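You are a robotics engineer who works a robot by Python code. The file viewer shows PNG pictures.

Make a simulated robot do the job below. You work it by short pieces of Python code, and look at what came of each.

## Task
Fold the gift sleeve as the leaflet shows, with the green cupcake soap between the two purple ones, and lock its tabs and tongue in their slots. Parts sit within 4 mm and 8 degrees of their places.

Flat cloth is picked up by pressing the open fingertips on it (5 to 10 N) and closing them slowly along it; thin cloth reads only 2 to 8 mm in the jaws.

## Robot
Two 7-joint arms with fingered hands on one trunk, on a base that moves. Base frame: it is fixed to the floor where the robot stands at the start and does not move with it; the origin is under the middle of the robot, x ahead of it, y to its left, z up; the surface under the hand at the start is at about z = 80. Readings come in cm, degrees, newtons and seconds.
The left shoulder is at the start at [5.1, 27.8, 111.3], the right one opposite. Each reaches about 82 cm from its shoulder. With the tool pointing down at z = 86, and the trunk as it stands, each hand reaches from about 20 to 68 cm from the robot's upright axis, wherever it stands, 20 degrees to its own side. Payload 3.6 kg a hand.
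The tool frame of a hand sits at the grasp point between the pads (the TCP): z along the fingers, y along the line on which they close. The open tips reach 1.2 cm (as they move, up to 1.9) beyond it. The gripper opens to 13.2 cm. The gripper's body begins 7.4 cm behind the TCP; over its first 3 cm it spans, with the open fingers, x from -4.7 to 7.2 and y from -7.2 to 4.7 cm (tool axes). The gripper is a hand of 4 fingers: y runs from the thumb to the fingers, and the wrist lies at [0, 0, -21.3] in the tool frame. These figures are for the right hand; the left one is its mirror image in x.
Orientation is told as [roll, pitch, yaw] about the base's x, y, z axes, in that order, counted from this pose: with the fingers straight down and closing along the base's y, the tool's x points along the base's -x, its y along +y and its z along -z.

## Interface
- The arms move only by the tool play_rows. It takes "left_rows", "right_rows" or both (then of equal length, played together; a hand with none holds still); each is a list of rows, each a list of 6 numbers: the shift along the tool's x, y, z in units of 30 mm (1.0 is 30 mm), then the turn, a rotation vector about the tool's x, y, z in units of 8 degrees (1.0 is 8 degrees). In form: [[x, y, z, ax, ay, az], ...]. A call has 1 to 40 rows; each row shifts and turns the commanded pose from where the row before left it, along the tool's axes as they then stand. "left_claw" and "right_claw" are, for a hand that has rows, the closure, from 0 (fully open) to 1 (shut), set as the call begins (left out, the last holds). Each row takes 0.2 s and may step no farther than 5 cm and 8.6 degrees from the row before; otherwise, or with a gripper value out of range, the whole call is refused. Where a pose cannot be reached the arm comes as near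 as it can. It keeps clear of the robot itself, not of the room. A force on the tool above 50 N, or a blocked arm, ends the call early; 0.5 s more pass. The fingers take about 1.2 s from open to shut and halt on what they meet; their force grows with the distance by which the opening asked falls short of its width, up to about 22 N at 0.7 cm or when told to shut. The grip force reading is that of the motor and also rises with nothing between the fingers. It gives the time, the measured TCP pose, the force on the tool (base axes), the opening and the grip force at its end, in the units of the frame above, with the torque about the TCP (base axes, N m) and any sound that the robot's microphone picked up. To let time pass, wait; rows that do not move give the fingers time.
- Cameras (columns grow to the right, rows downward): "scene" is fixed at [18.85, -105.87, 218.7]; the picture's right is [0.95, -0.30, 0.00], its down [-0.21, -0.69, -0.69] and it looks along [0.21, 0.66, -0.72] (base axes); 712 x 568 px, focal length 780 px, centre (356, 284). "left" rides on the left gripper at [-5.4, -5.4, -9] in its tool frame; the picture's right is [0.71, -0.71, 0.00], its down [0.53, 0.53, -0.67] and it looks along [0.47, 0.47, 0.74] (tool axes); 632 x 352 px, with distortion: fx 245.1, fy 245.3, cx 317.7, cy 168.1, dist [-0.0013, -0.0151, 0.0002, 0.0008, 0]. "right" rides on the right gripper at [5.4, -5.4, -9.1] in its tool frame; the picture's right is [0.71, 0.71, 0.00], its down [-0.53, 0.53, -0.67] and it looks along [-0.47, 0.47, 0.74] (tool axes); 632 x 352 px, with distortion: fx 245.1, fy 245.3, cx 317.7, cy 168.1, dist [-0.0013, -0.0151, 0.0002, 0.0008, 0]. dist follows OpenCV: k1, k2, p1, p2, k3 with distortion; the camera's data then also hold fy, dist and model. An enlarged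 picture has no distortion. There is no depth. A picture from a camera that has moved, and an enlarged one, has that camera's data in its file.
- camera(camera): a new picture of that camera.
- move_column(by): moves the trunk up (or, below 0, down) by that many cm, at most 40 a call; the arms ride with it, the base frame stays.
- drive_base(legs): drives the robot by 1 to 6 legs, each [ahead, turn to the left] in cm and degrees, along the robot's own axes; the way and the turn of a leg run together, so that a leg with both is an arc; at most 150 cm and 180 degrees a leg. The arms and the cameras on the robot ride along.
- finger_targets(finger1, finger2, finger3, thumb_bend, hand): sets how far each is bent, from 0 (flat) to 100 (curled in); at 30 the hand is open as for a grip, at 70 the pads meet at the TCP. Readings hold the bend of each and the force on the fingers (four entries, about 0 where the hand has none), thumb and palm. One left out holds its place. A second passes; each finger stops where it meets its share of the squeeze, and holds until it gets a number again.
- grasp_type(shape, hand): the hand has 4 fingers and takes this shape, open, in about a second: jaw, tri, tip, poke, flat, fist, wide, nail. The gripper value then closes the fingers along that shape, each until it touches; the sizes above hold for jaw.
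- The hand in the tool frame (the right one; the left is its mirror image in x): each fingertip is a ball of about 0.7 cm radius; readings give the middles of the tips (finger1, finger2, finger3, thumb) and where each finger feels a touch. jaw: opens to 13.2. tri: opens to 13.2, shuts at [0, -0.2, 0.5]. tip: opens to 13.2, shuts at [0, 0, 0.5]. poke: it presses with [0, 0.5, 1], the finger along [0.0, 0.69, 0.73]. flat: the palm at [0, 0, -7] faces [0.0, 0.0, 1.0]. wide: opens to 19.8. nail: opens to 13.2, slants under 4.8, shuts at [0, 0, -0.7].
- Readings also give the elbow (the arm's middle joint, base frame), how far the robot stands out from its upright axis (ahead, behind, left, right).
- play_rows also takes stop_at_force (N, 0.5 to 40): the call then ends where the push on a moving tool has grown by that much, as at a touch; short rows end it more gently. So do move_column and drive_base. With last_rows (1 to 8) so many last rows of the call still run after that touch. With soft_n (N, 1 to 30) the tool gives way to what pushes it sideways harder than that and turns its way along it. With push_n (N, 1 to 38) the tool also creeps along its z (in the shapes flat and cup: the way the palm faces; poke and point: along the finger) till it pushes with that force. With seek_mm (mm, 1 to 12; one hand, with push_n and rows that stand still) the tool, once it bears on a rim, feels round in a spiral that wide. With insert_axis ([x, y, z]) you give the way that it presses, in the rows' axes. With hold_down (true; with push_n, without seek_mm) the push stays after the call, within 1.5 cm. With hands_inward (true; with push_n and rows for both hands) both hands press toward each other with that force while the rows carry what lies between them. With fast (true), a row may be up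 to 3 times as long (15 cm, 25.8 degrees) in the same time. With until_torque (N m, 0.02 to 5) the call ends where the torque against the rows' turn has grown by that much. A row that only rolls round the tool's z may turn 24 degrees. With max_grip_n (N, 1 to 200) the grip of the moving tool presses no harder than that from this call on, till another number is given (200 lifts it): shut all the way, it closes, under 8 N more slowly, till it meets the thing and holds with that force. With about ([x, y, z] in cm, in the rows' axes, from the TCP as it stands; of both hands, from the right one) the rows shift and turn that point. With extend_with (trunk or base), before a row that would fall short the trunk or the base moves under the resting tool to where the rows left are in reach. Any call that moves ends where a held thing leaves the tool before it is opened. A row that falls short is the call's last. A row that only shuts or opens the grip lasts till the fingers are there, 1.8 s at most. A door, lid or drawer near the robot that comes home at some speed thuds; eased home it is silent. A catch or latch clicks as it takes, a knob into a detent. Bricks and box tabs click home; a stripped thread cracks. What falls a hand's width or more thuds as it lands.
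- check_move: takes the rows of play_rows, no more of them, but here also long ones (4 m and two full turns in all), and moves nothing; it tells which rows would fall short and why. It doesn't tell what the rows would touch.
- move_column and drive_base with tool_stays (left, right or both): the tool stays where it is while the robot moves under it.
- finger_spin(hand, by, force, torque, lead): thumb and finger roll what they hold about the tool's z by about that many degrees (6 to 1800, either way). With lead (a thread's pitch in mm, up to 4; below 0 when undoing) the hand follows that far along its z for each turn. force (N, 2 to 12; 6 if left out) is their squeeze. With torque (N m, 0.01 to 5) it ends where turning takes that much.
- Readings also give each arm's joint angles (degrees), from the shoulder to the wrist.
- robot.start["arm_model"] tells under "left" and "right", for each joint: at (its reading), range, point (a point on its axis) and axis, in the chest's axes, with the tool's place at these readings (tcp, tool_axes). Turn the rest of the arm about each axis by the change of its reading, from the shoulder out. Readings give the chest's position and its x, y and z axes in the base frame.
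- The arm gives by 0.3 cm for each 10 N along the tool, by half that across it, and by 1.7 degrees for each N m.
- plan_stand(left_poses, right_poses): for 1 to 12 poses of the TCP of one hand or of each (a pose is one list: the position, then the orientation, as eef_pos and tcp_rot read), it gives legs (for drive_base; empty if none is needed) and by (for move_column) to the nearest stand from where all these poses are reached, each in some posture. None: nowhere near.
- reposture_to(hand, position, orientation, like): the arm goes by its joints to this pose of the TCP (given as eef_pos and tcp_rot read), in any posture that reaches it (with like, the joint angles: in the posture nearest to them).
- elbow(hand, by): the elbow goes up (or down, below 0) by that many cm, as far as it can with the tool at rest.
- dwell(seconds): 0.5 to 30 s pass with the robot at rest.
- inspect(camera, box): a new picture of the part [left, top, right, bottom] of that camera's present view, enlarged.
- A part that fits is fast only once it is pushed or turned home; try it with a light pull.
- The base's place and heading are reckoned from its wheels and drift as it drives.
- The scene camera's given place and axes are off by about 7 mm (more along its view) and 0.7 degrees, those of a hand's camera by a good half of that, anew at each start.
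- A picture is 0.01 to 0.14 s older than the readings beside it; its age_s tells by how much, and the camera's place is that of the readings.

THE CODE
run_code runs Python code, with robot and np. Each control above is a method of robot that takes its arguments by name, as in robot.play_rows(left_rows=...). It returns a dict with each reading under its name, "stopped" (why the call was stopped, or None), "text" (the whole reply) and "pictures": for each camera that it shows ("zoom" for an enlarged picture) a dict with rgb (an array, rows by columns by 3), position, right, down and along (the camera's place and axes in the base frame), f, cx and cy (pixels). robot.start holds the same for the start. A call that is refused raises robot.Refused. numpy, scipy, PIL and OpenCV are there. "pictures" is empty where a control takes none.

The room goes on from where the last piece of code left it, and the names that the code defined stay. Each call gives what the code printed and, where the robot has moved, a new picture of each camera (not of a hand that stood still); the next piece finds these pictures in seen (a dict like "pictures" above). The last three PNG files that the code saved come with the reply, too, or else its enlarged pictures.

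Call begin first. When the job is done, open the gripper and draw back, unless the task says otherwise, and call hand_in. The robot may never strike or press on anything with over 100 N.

Request:
begin()

```text
The code runs in /workdir/runs/start0.
time: 0.0
left_eef_pos: [32.57, 30.2, 110.1]
left_tcp_rot: [0.0, 0.1, 0.0]
left_contact_force: [0.4, -0.6, 0.2]
left_torque: [-0.02, -0.01, -0.01]
left_grip_width: 13.2
left_grip_force: 0.0
left_shape: jaw
left_bend: [30.0, 30.0, 30.0, 30.0]
left_finger forces: [0.0, 0.1, 0.0, 0.0, 0.0, 0.1]
left_fingertips: [[-7.35, -0.1, 0.5], [-0.01, 7.22, 0.52], [7.28, 0.04, 0.51], [-0.02, -7.29, 0.6]]
left_joint angles: [79.6, 78.6, -32.7, 122.4, -60.0, 115.2, -18.8]
left_elbow: [21.76, 53.47, 117.86]
right_eef_pos: [35.53, -0.29, 111.2]
right_tcp_rot: [0.0, 0.1, -0.1]
right_contact_force: [0.2, 0.1, 1.1]
right_torque: [0.0, 0.0, -0.03]
right_grip_width: 13.16
right_grip_force: 0.1
right_shape: jaw
right_bend: [30.0, 30.0, 30.0, 30.0]
right_finger forces: [0.0, 0.1, 0.1, 0.0, 0.0, 0.0]
right_fingertips: [[7.13, -0.03, 0.52], [0.02, 7.21, 0.44], [-7.2, 0.02, 0.52], [0.04, -7.35, 0.57]]
right_joint angles: [103.3, 23.8, -47.3, 92.9, 104.5, -115.2, 6.5]
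right_elbow: [35.43, -26.17, 119.63]
trunk travel left (down, up): [-37.5, 30.1]
robot x, y, heading: [-0.17, 0.1, -0.2]
stands out: [43.5, 25.0, 60.5, 34.7]
chest position: [1.11, 0.0, 109.73]
chest axes: [[0.9987, -0.0001, -0.0502], [0.0001, 1.0, 0.0], [0.0502, 0.0, 0.9987]]
at 0 s; pictures: scene, right, left
```

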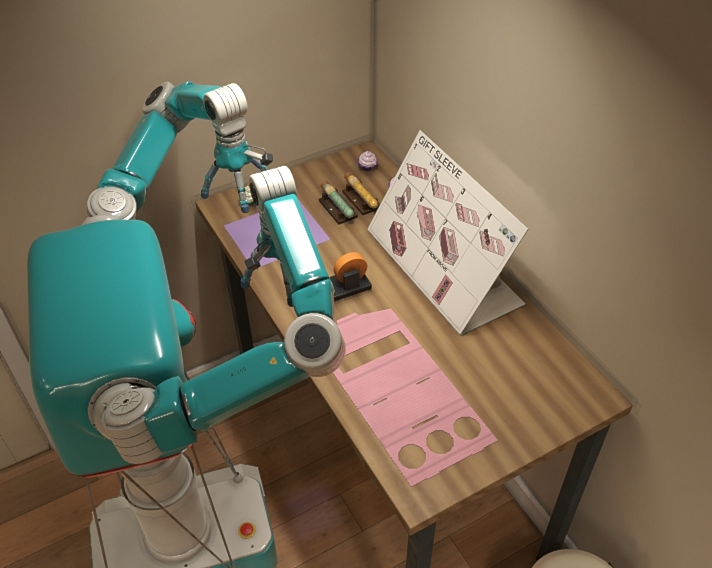

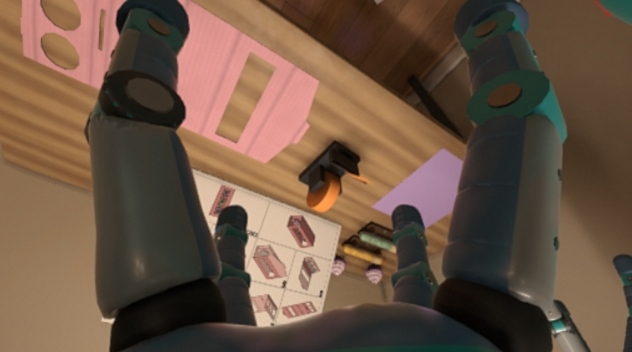

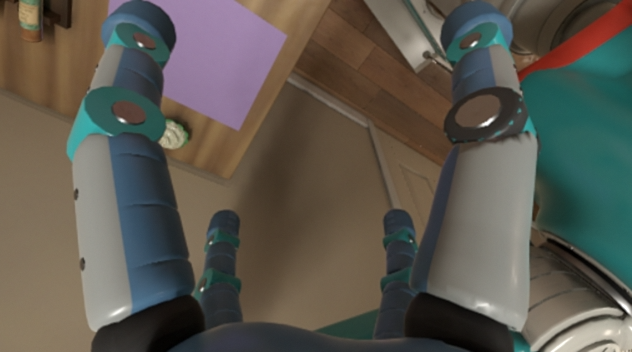

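```python
from PIL import Image
import cv2
def sv(r,name,key='zoom'):
    Image.fromarray(r['pictures'][key]['rgb']).save(name)
r=robot.inspect(camera='scene',box=[360,120,540,340]); sv(r,'a.png'); print(r['text']); print(r['pictures']['zoom']['rgb'].shape)
r=robot.inspect(camera='scene',box=[315,295,515,495]); sv(r,'b.png')
r=robot.inspect(camera='scene',box=[200,130,420,310]); sv(r,'c.png')
print({k:v for k,v in robot.start.items() if k not in('pictures','text')})
```

```text
2.58 times; it has an f, cx and cy of its own
(568, 712, 3)
{'stopped': None, 'time': 0.0, 'left_eef_pos': [32.57, 30.2, 110.1], 'left_tcp_rot': [0.0, 0.1, 0.0], 'left_contact_force': [0.4, -0.6, 0.2], 'left_torque': [-0.02, -0.01, -0.01], 'left_grip_width': 13.2, 'left_grip_force': 0.0, 'left_shape': 'jaw', 'left_bend': [30.0, 30.0, 30.0, 30.0], 'left_finger forces': [0.0, 0.1, 0.0, 0.0, 0.0, 0.1], 'left_fingertips': [[-7.35, -0.1, 0.5], [-0.01, 7.22, 0.52], [7.28, 0.04, 0.51], [-0.02, -7.29, 0.6]], 'left_joint angles': [79.6, 78.6, -32.7, 122.4, -60.0, 115.2, -18.8], 'left_elbow': [21.76, 53.47, 117.86], 'right_eef_pos': [35.53, -0.29, 111.2], 'right_tcp_rot': [0.0, 0.1, -0.1], 'right_contact_force': [0.2, 0.1, 1.1], 'right_torque': [0.0, 0.0, -0.03], 'right_grip_width': 13.16, 'right_grip_force': 0.1, 'right_shape': 'jaw', 'right_bend': [30.0, 30.0, 30.0, 30.0], 'right_finger forces': [0.0, 0.1, 0.1, 0.0, 0.0, 0.0], 'right_fingertips': [[7.13, -0.03, 0.52], [0.02, 7.21, 0.44], [-7.2, 0.02, 0.52], [0.04, -7.35, 0.57]], 'right_joint angles': [103.3, 23.8, -47.3, 92.9, 104.5, -115.2, 6.5], 'right_elbow': [35.43, -26.17, 119.63], 'trunk travel left (down, up)': [-37.5, 30.1], 'robot x, y, heading': [-0.17, 0.1, -0.2], 'stands out': [43.5, 25.0, 60.5, 34.7], 'chest position': [1.11, 0.0, 109.73], 'chest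 axes': [[0.9987, -0.0001, -0.0502], [0.0001, 1.0, 0.0], [0.0502, 0.0, 0.9987]], 'arm_model': {'left': {'at': [79.62, 78.64, -32.66, 122.35, -60.01, 115.22, -18.82], 'range': [[-66.0, 170.0], [-23.0, 147.0], [-147.0, 147.0], [2.0, 144.0], [-164.0, 164.0], [-115.0, 115.0], [-172.0, 172.0]], 'point': [[1.9, 21.45, 0.15], [3.87, 27.77, 1.72], [8.27, 35.86, 3.39], [20.34, 53.39, 9.12], [24.95, 46.9, 14.6], [30.24, 30.13, 23.22], [30.51, 30.13, 17.73]], 'axis': [[0.0003, -0.9553, -0.2956], [0.1794, -0.2907, 0.9398], [-0.4699, -0.8646, -0.1778], [0.6308, -0.188, -0.7528], [-0.2702, 0.8563, -0.4402], [0.9453, 0.3227, 0.0475], [-0.0502, 0.0, 0.9987]], 'slides': [False, False, False, False, False, False, False], 'tcp': [31.31, 30.13, 1.96], 'tool_axes': [[-0.9987, -0.0001, -0.0502], [-0.0001, 1.0, 0.0], [0.0502, 0.0, -0.9987]]}, 'right': {'at': [103.29, 23.82, -47.28, 92.93, 104.49, -115.2, 6.46], 'range': [[-66.0, 170.0], [-23.0, 147.0], [-147.0, 147.0], [2.0, 144.0], [-164.0, 164.0], [-115.0, 115.0], [-172.0, 172.0]], 'point': [[1.9, -21.46, 0.15], [3.85, -27.54, 2.51], [12.9, -27.94, 4.88], [33.79, -26.26, 11.67], [35.46, -17.96, 16.34], [33.05, -0.35, 24.57], [33.33, -0.35, 19.08]], 'axis': [[-0.0003, -0.9554, 0.2955], [0.2306, -0.2876, -0.9296], [0.9665, -0.0429, 0.2531], [-0.2459, -0.4378, 0.8648], [-0.1229, 0.8991, 0.4202], [0.9924, 0.1124, 0.0498], [0.0501, 0.0, -0.9987]], 'slides': [False, False, False, False, False, False, False], 'tcp': [34.12, -0.35, 3.31], 'tool_axes': [[-0.9987, 0.0001, -0.0501], [0.0001, 1.0, 0.0], [0.0501, 0.0, -0.9987]]}}}
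at 0 s; pictures: a.png, b.png, c.png
```

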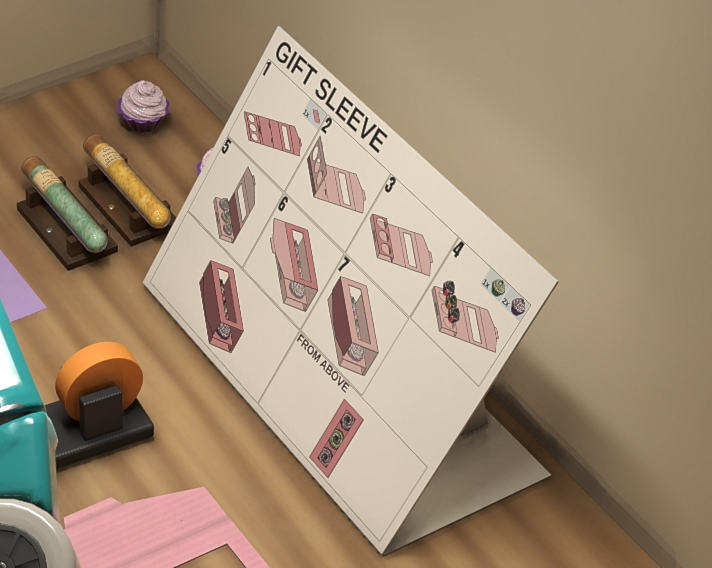

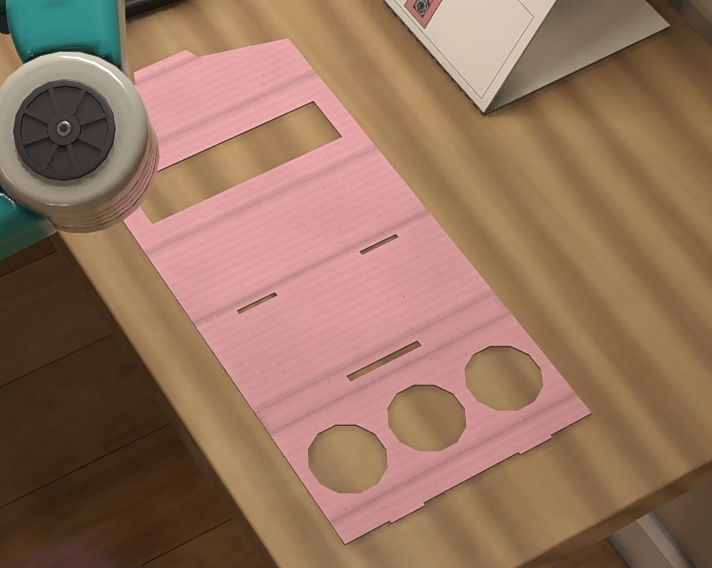

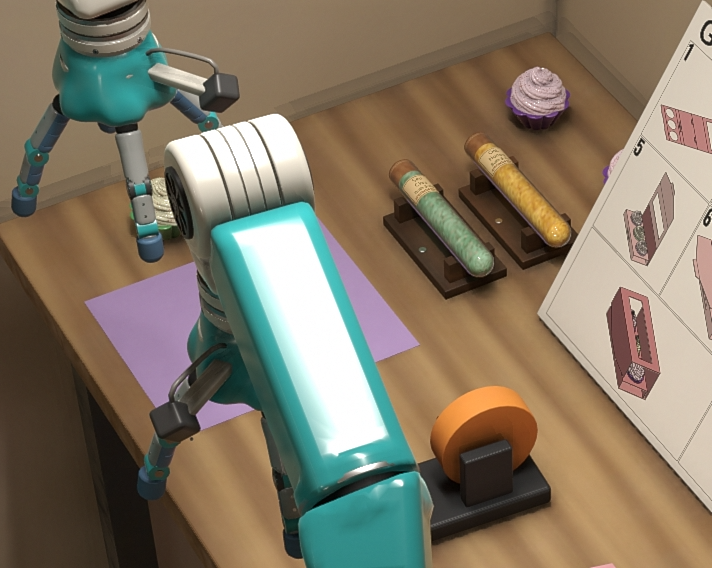

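```python
def ray(p,u,v):
    d=np.array(p['along'],float)+np.array(p['right'])*(u-p['cx'])/p['f']+np.array(p['down'])*(v-p['cy'])/p.get('fy',p['f'])
    return np.array(p['position'],float),d/np.linalg.norm(d)
def onz(p,u,v,z=80):
    o,d=ray(p,u,v); return o+d*(z-o[2])/d[2]
def proj(p,X):
    X=np.asarray(X,float); d=X-np.array(p['position'])
    z=d@np.array(p['along'])
    return np.stack([p['cx']+p['f']*(d@np.array(p['right']))/z, p['cy']+p.get('fy',p['f'])*(d@np.array(p['down']))/z],-1)
S=robot.camera(camera='scene')['pictures']['scene']
print({k:v for k,v in S.items() if k!='rgb'})
Z=[]
for box in ([365,125,483,220],[420,160,538,255],[365,200,483,295],[415,240,533,335]):
    r=robot.inspect(camera='scene',box=box); Z.append(r['pictures']['zoom']); print(r['text'])
# corners of the leaflet in scene pixels
zz=robot.inspect(camera='scene',box=[360,120,540,340])['pictures']['zoom']
cs=[(278,26),(558,281),(384,553),(143,286)]
rays=[ray(zz,*c)[1] for c in cs]
W,H=1500,1150
out=np.zeros((H,W,3),np.float32);wt=np.zeros((H,W,1),np.float32)
for z in Z:
    px=np.float32([proj(z,np.array(z['position'])+100*d) for d in rays])
    M=cv2.getPerspectiveTransform(px,np.float32([[0,0],[W,0],[W,H],[0,H]]))
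    w=cv2.warpPerspective(z['rgb'],M,(W,H),flags=cv2.INTER_CUBIC).astype(np.float32)
    m=cv2.warpPerspective(np.ones(z['rgb'].shape[:2],np.float32),M,(W,H))[...,None]
    m=(m>0.999)&(wt==0)
    out=np.where(m,w,out); wt=wt+m
Image.fromarray(out.astype(np.uint8)).save('a.png')
```

```text
{'position': array([  18.85, -105.87,  218.7 ]), 'right': array([ 0.9548, -0.2971,  0.    ]), 'down': array([-0.2138, -0.6872, -0.6942]), 'along': array([ 0.2063,  0.6629, -0.7197]), 'f': 780.3, 'cx': 356.0, 'cy': 284.0, 'age_s': 0.104}
5.98 times; it has an f, cx and cy of its own
5.98 times; it has an f, cx and cy of its own
5.98 times; it has an f, cx and cy of its own
5.98 times; it has an f, cx and cy of its own
at 0 s; pictures: a.png
```

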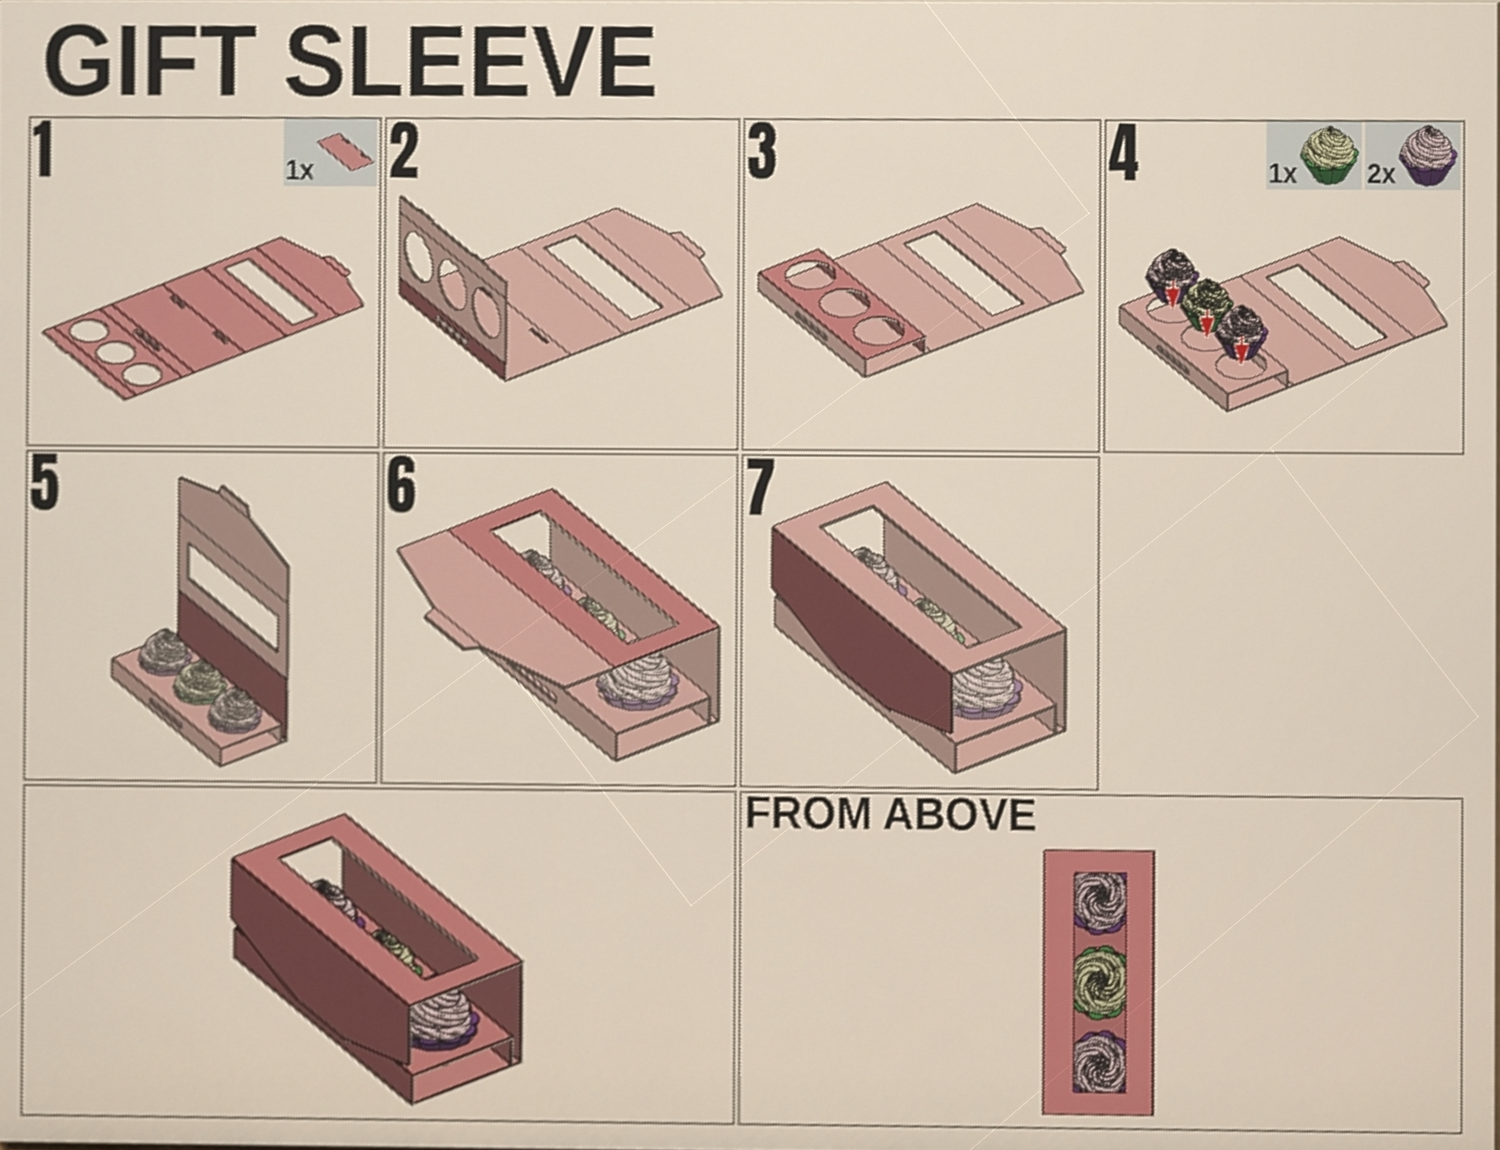

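```python
def ortho(pics,x0,x1,y0,y1,z=80,s=25,grid=True,name=None):
    # picture: up = +x, left = +y
    ys=np.arange(y1,y0,-1/s); xs=np.arange(x1,x0,-1/s)
    Y,X=np.meshgrid(ys,xs); P=np.stack([X,Y,np.full_like(X,z)],-1)
    out=np.zeros(X.shape+(3,),np.uint8); done=np.zeros(X.shape,bool)
    for p in pics:
        uv=proj(p,P).astype(np.float32); h,w=p['rgb'].shape[:2]
        ok=(uv[...,0]>1)&(uv[...,0]<w-2)&(uv[...,1]>1)&(uv[...,1]<h-2)&~done&(((P-p['position'])@np.array(p['along']))>0)
        im=cv2.remap(p['rgb'],uv[...,0]-0.5,uv[...,1]-0.5,cv2.INTER_CUBIC)
        out[ok]=im[ok]; done|=ok
    if grid:
        st=grid if grid is not True else 5
        for y in np.arange(np.ceil(y0/st)*st,y1,st):
            c=int(round((y1-y)*s)); cv2.line(out,(c,0),(c,12),(255,255,0),1); cv2.putText(out,'%g'%y,(c+2,24),0,0.45,(255,255,0),1)
            for x in np.arange(np.ceil(x0/st)*st,x1,st):
                cv2.drawMarker(out,(c,int(round((x1-x)*s))),(0,0,255),cv2.MARKER_CROSS,7,1)
        for x in np.arange(np.ceil(x0/st)*st,x1,st):
            c=int(round((x1-x)*s)); cv2.line(out,(0,c),(12,c),(255,255,0),1); cv2.putText(out,'%g'%x,(14,c+4),0,0.45,(255,255,0),1)
    if name: Image.fromarray(out).save(name)
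    return out
def zoom(cam,box): return robot.inspect(camera=cam,box=[int(b) for b in box])['pictures']['zoom']
Z=[zoom('scene',b) for b in ([380,395,498,490],[345,350,463,445],[320,300,438,395],[400,330,518,425],[330,400,448,495])]
ortho(Z+[S],25,62,-52,0,s=28,name='a.png')
ortho([S],15,100,-65,75,s=10,grid=10,name='b.png');
```

```text
at 0 s; pictures: a.png, b.png
```

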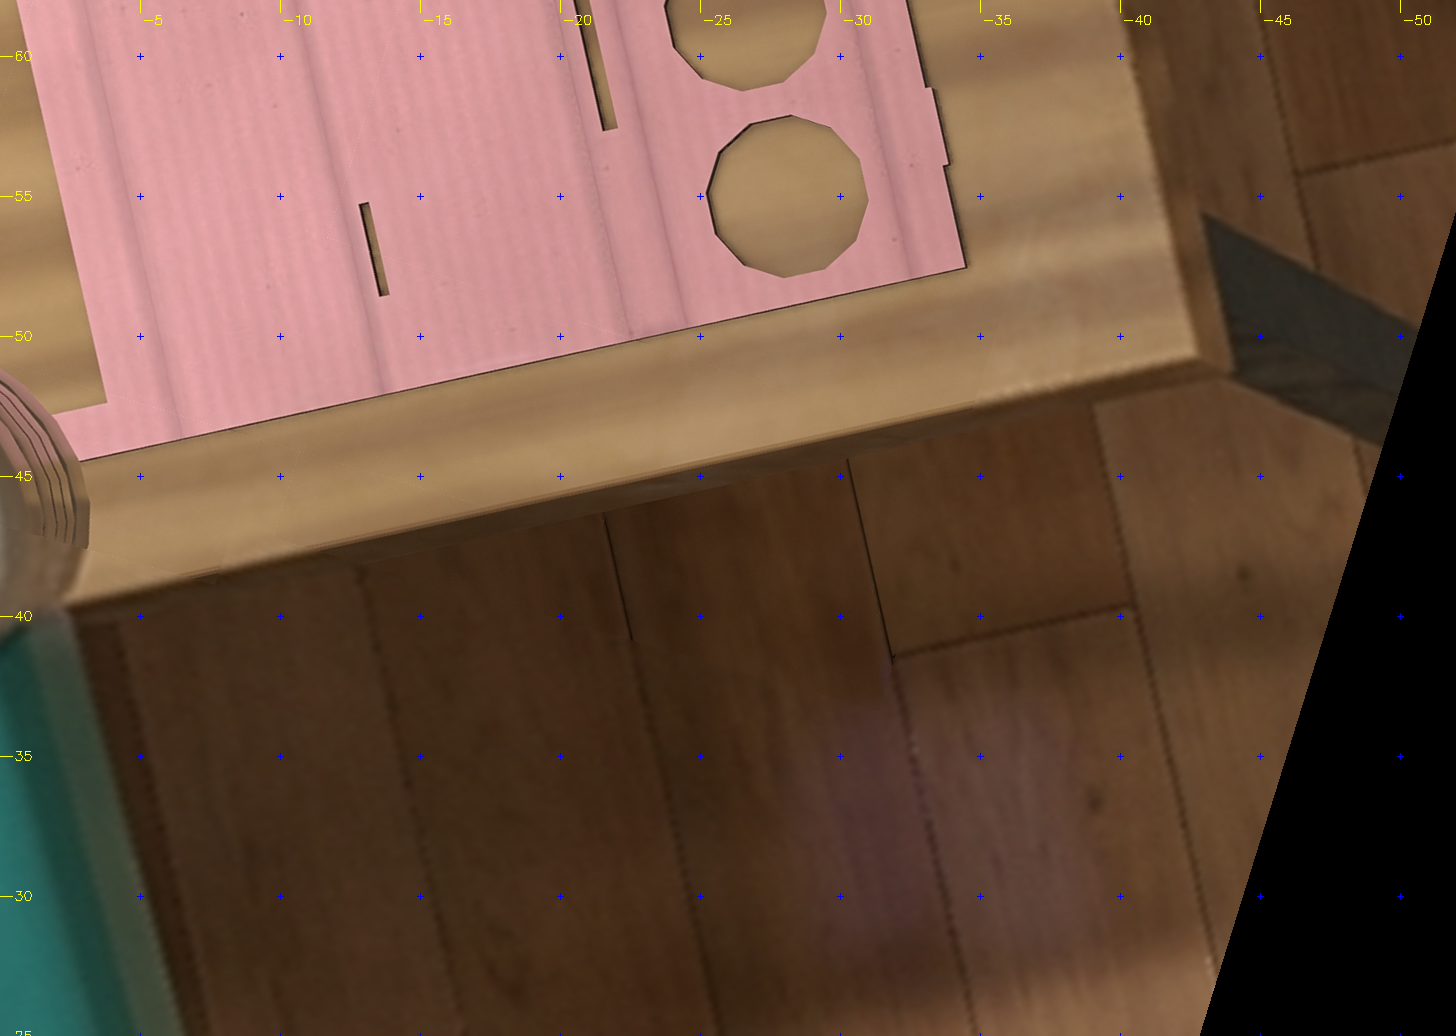

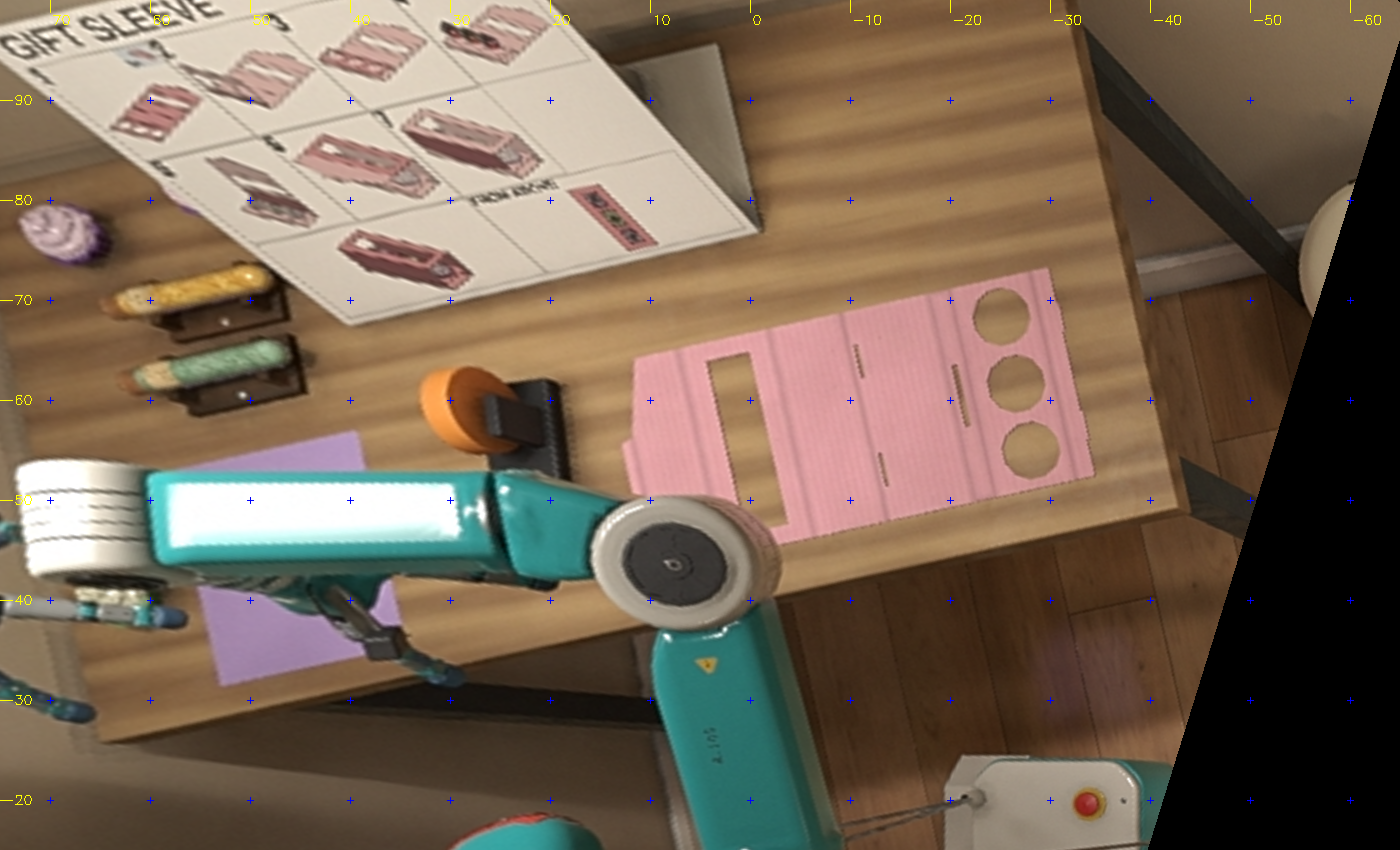

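```python
from scipy.spatial.transform import Rotation as Rot
np.set_printoptions(precision=2,suppress=True,linewidth=160)
R0=np.diag([-1.,1,-1])
def rpy2R(r): return Rot.from_euler('xyz',r,degrees=True).as_matrix()@R0
def R2rpy(R): return Rot.from_matrix(R@R0).as_euler('xyz',degrees=True)
def rot(ax,deg):
    ax=np.array(ax,float); return Rot.from_rotvec(ax/np.linalg.norm(ax)*np.radians(deg)).as_matrix()
ST={'last':dict(robot.start)}
CMD={}
def upd(r):
    ST['last'].update({k:v for k,v in r.items() if k not in ('pictures',)}); return r
def pose(h):
    L=ST['last']; return np.array(L[h+'_eef_pos'],float),rpy2R(L[h+'_tcp_rot'])
def brief(r,hands=('left','right')):
    if r.get('stopped'): print('STOPPED:',r['stopped'])
    for h in hands:
        if h+'_eef_pos' in r: print(h,'p',r[h+'_eef_pos'],'rot',r[h+'_tcp_rot'],'F',r[h+'_contact_force'],'w',r[h+'_grip_width'],'ff',r[h+'_finger forces'])
    for l in r['text'].split('\n'):
        k=l.split(':')[0]
        if not(k.startswith('left_') or k.startswith('right_') or k in('time','trunk travel left (down, up)','robot x, y, heading','stands out','chest position','chest axes')): print('  >',l)
def interp(P0,P1,n):
    rv=Rot.from_matrix(P0[1].T@P1[1]).as_rotvec()
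    return [(P0[0]+(P1[0]-P0[0])*t,P0[1]@Rot.from_rotvec(rv*t).as_matrix()) for t in np.arange(1,n+1)/n]
def nsteps(P0,P1,step,ang):
    return max(1,int(np.ceil(np.linalg.norm(P1[0]-P0[0])/step-1e-6)),int(np.ceil(np.degrees(Rot.from_matrix(P0[1].T@P1[1]).magnitude())/ang-1e-6)))
def dens(P0,wps,step=2.5,ang=6):
    out=[];P=P0
    for W in wps:
        W=(np.array(W[0],float),W[1]); out+=interp(P,W,nsteps(P,W,step,ang)); P=W
    return out
def torows(P0,path):
    rows=[];P=P0
    for Q in path:
        rows.append([float(v) for v in list(P[1].T@(Q[0]-P[0])/3)+list(np.degrees(Rot.from_matrix(P[1].T@Q[1]).as_rotvec())/8)]); P=Q
    return rows
def go(h,wps,step=2.5,ang=6,claw=None,cmd=False,quiet=False,**kw):
    P0=CMD[h] if cmd and h in CMD else pose(h)
    path=dens(P0,wps,step,ang); rows=torows(P0,path)
    for i in range(0,len(rows),40):
        a={h+'_rows':rows[i:i+40]}
        if claw is not None and i==0: a[h+'_claw']=claw
        r=upd(robot.play_rows(**a,**kw))
        if r['stopped']: break
    CMD[h]=path[-1] if not r['stopped'] else pose(h)
    if not quiet or r['stopped']: brief(r,(h,))
    return r
def chk(h,wps,P0=None):
    P0=P0 or pose(h); path=dens(P0,wps,12,25)
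    r=robot.check_move(**{h+'_rows':torows(P0,path)}); print(r['text']); return r
TH=12.4
RT=rot([0,0,1],TH)
def T(a,b,z): return RT@np.array([a,b,z],float)
def Ti(p): return np.asarray(p,float)@RT
RD=RT@R0
chk('right',[(T(45,-35,103),RD)])
r=go('right',[(T(45,-35,103),RD)])
print(r['text'])
```

```text
every row is in reach
right fingertips at the last pose, as now bent (base frame): [[44.3, -26.1, 102.6], [49.8, -17.5, 102.7], [58.4, -23.0, 102.7], [52.9, -31.7, 102.7]]
right p [51.5, -24.56, 103.16] rot [-0.2, -0.3, 12.3] F [0.5, 0.6, -0.4] w 13.16 ff [0.0, 0.0, 0.0, 0.0, 0.0, 0.0]
  > right joints allow a turn about the tool's z of: [230.0, -120.0]
time: 3.7
left_eef_pos: [32.57, 30.18, 110.05]
left_tcp_rot: [0.0, 0.2, 0.0]
left_contact_force: [0.3, 0.8, -1.5]
left_torque: [-0.01, 0.05, -0.03]
left_grip_width: 13.2
left_grip_force: 0.0
left_shape: jaw
left_bend: [30.0, 30.0, 30.0, 30.0]
left_finger forces: [0.1, 0.0, 0.0, 0.1, 0.0, 0.1]
left_fingertips: [[-7.35, -0.1, 0.5], [-0.01, 7.22, 0.52], [7.28, 0.04, 0.51], [-0.02, -7.29, 0.6]]
left_joint angles: [79.6, 78.6, -32.7, 122.4, -60.0, 115.2, -18.8]
left_elbow: [21.88, 53.33, 117.69]
right_eef_pos: [51.5, -24.56, 103.16]
right_tcp_rot: [-0.2, -0.3, 12.3]
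right_contact_force: [0.5, 0.6, -0.4]
right_torque: [0.02, 0.02, -0.05]
right_grip_width: 13.16
right_grip_force: 0.0
right_shape: jaw
right_bend: [30.0, 30.0, 30.0, 30.0]
right_finger forces: [0.0, 0.0, 0.0, 0.0, 0.0, 0.0]
right_fingertips: [[7.13, -0.03, 0.52], [0.02, 7.21, 0.44], [-7.2, 0.02, 0.52], [0.04, -7.35, 0.57]]
right_joint angles: [92.5, 57.2, -64.5, 85.7, 99.6, -102.2, -52.4]
right_elbow: [31.2, -44.36, 117.86]
right joints allow a turn about the tool's z of: [230.0, -120.0]
trunk travel left (down, up): [-37.5, 30.1]
robot x, y, heading: [-0.17, 0.1, -0.2]
stands out: [59.4, 25.0, 60.5, 51.0]
chest position: [1.12, -0.01, 109.7]
chest axes: [[0.9987, 0.0, -0.0503], [0.0, 1.0, 0.0], [0.0503, 0.0, 0.9987]]
at 4 s; pictures: scene, right
```

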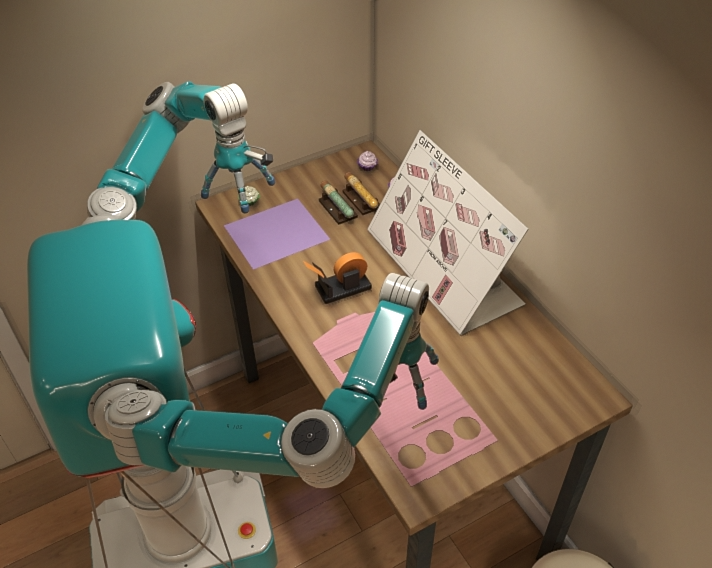

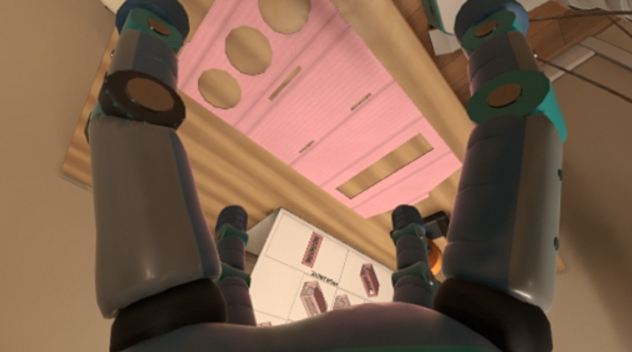

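```python
def toT(p):
    q=dict(p)
    for k in('position','right','down','along'): q[k]=Ti(p[k])
    return q
def orthoT(pics,*a,**k): return ortho([toT(p) for p in pics],*a,**k)
ZR=[zoom('right',b) for b in ([180,0,340,89],[200,70,360,159],[290,30,450,119],[270,110,430,199],[330,140,490,229],[340,80,500,169],[170,0,490,178],[170,60,490,238])]
print({k:v for k,v in ZR[0].items() if k!='rgb'})
orthoT(ZR,37,68,-50,2,s=28,name='a.png')
Z2=[zoom('scene',b) for b in ([300,295,418,390],)]
orthoT(Z2+Z+[S],37,68,-50,2,s=28,name='b.png');
```

```text
{'position': array([ 47.17, -31.05, 112.34]), 'right': array([-0.84,  0.54, -0.  ]), 'down': array([0.4 , 0.63, 0.67]), 'along': array([ 0.36,  0.56, -0.74]), 'f': 945.1, 'cx': 542.1, 'cy': 655.8, 'age_s': 0.028}
at 4 s; pictures: a.png, b.png
```

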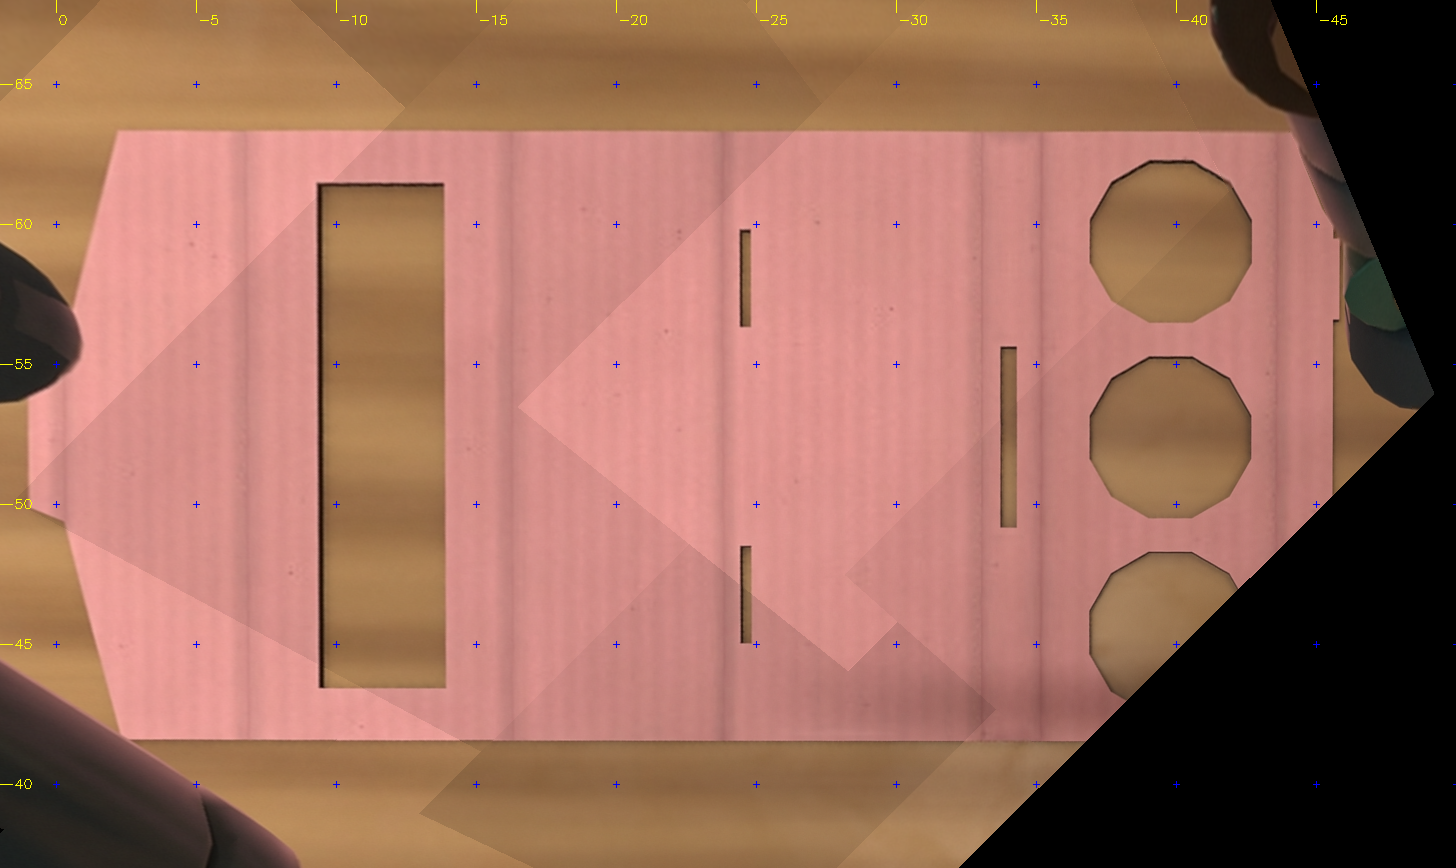

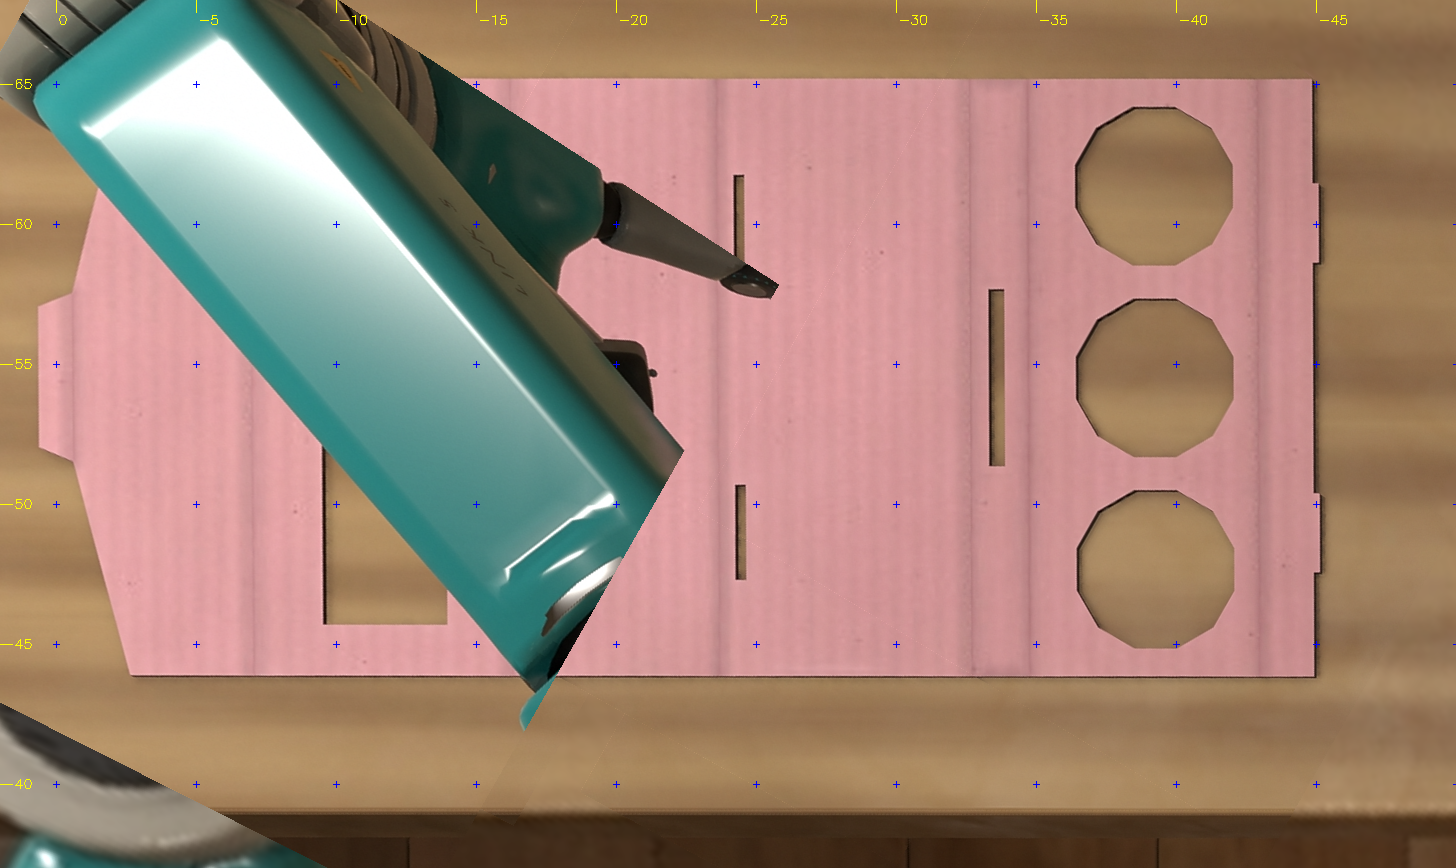

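```python
for n,uv,z in (('left wall foot',(192,388),0),('left wall foot2',(238,367),0),('far wall foot',(515,488),0),('far wall foot2',(548,535),0),('tbl NL',(197,201),80),('tbl FL',(372,140),80),('tbl FR',(631,406),80),('tbl NR',(412,530),80),('green',(251,195),82),('purple1',(367,160),82),('leaf L',(369,232),80),('leaf R',(460,334),80),('disp',(318,288),81),('disp',(327,301),81),('disp',(371,286),81)):
    print(n,Ti(onz(S,*uv,z)))
for sh in ('tip','nail','poke'):
    r=upd(robot.grasp_type(shape=sh,hand='right')); print(sh,r['right_fingertips'],r['right_bend'])
    z=zoom('scene',[360,320,478,415]); Image.fromarray(z['rgb']).save(sh+'.png')
```

```text
left wall foot [26.3  60.54  0.  ]
left wall foot2 [43.78 61.09  0.  ]
far wall foot [ 99.47 -25.24   0.  ]
far wall foot2 [ 98.41 -42.47   0.  ]
tbl NL [39.64 58.03 80.  ]
tbl FL [95.89 58.63 80.  ]
tbl FR [ 95.2  -52.04  80.  ]
tbl NR [ 39.1 -52.7  80. ]
green [52.78 50.72 82.  ]
purple1 [88.26 48.57 82.  ]
leaf L [74.36 23.66 80.  ]
leaf R [ 74.95 -17.23  80.  ]
disp [52.74 11.36 81.  ]
disp [52.6   6.47 81.  ]
disp [64.31  5.54 81.  ]
tip [[9.41, -0.01, -0.71], [0.02, 7.21, 0.44], [-9.39, 0.01, -0.72], [0.04, -7.35, 0.57]] [8.0, 30.0, 8.0, 25.0]
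nail [[9.64, -0.06, -0.9], [0.02, 7.21, 0.44], [-9.6, -0.08, -0.98], [0.04, -7.35, 0.57]] [6.0, 30.0, 6.0, 30.0]
poke [[1.69, -0.03, -2.46], [-0.03, 1.72, -2.56], [-1.65, 0.03, -2.37], [-0.05, 0.17, 0.52]] [76.0, 77.0, 76.0, 92.0]
at 7 s; pictures: scene, right, tip.png, nail.png, poke.png
```

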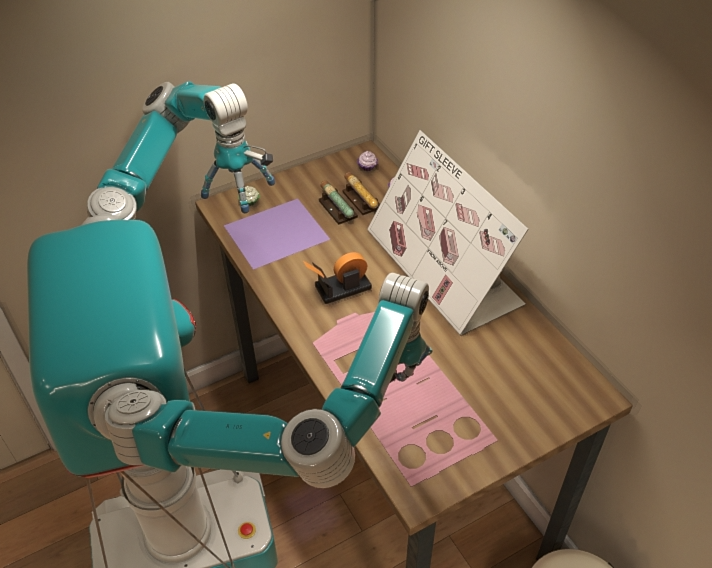

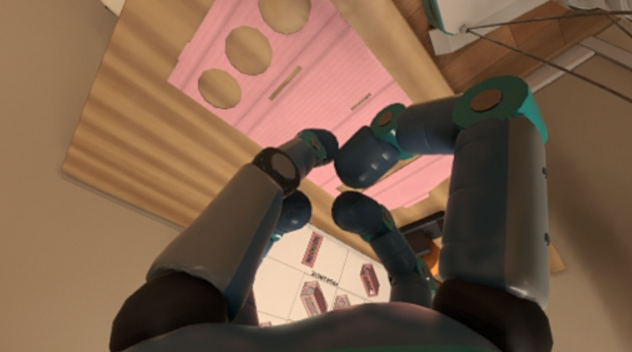

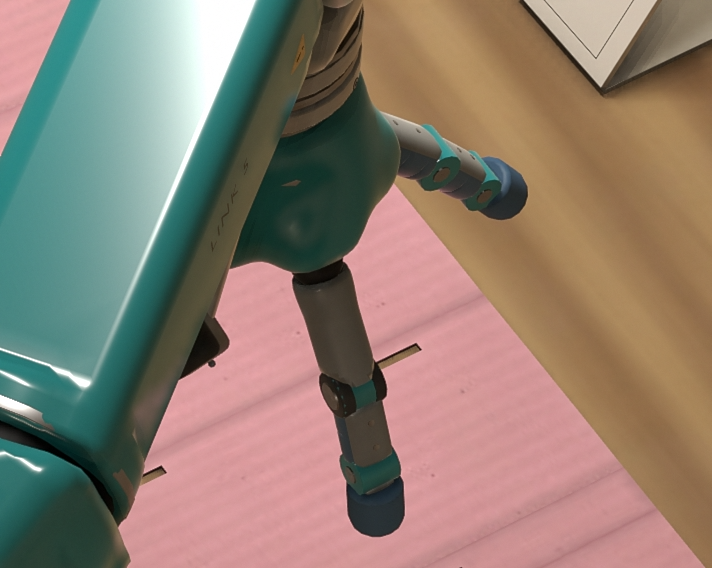

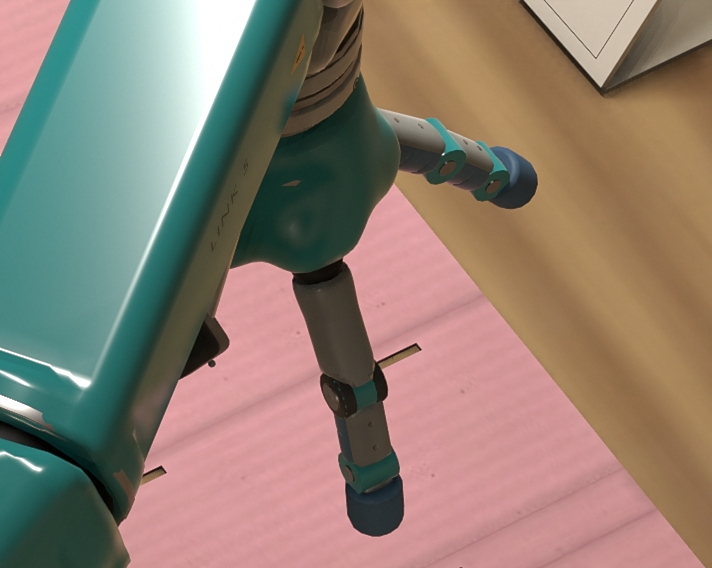

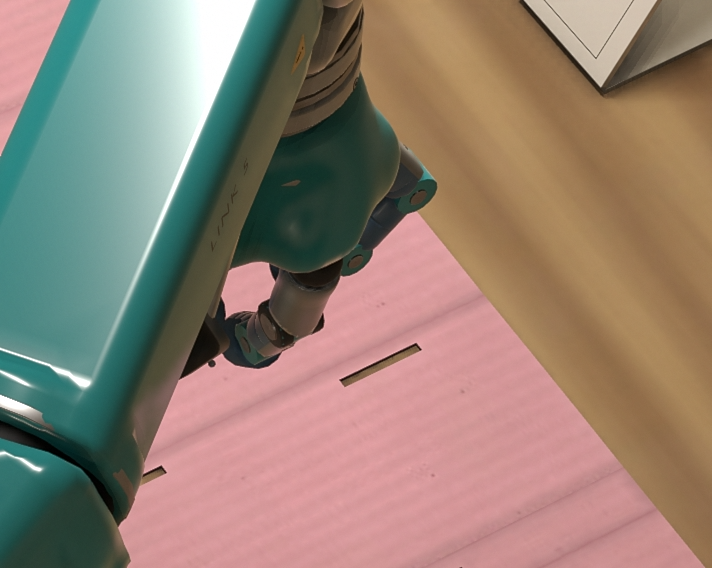

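```python
r=upd(robot.grasp_type(shape='tip',hand='right'))
Rl=rot([0,0,1],-150)@R0
chk('right',[(np.array([30,-45,105.]),Rl)])
chk('right',[(np.array([30,-45,105.]),rot([0,0,1],150)@R0)])
```

```text
every row is in reach
right fingertips at the last pose, as now bent (base frame): [[37.7, -40.5, 105.4], [33.4, -51.0, 104.4], [22.1, -49.6, 105.4], [26.4, -39.0, 104.4]]
right hand would fall short: row 6 (row 6: joint 6, 7 at its end (1 is at the shoulder); short by 4.8 cm and 22.0 degrees; another posture of the arm reaches the last pose; with extend_with the robot looks for a place from which the rows are in reach)
right fingertips at the last pose, as now bent (base frame): [[37.7, -49.5, 105.4], [26.5, -51.0, 104.4], [22.1, -40.6, 105.4], [33.4, -39.0, 104.4]]
at 8 s; pictures: scene, right
```

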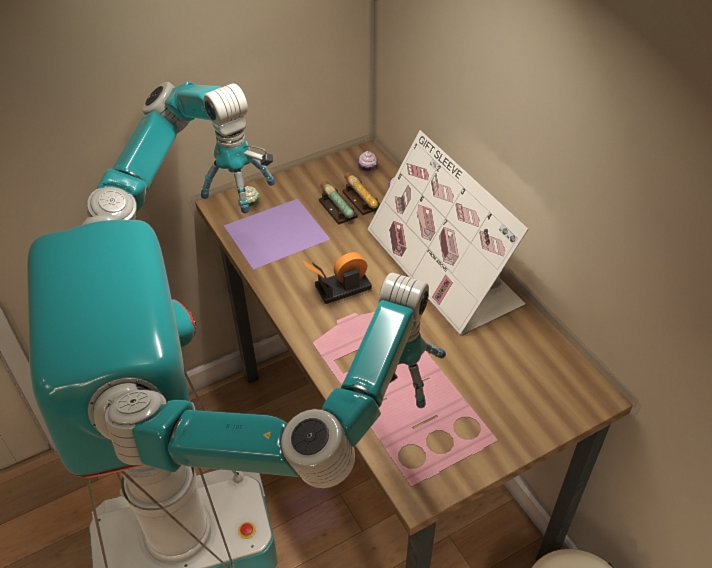

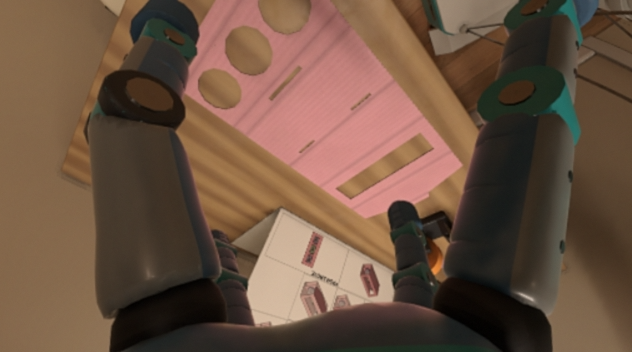

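```python
r=go('right',[(np.array([40,-35,105.]),rot([0,0,1],-60)@R0),(np.array([35,-40,105.]),rot([0,0,1],-175)@R0)],claw=0.0)
print(r['right_joint angles'],r['stands out'])
```

```text
right p [34.92, -39.98, 105.01] rot [-0.2, -0.2, -174.7] F [0.0, 0.3, 0.4] w 13.07 ff [0.0, 0.0, 0.0, 0.1, 0.1, 0.0]
  > right joints allow a turn about the tool's z of: [40.0, -300.0]
[90.4, 100.9, -66.7, 119.1, 114.2, -97.4, 125.6] [44.9, 25.1, 60.5, 64.1]
at 15 s; pictures: scene, right
```

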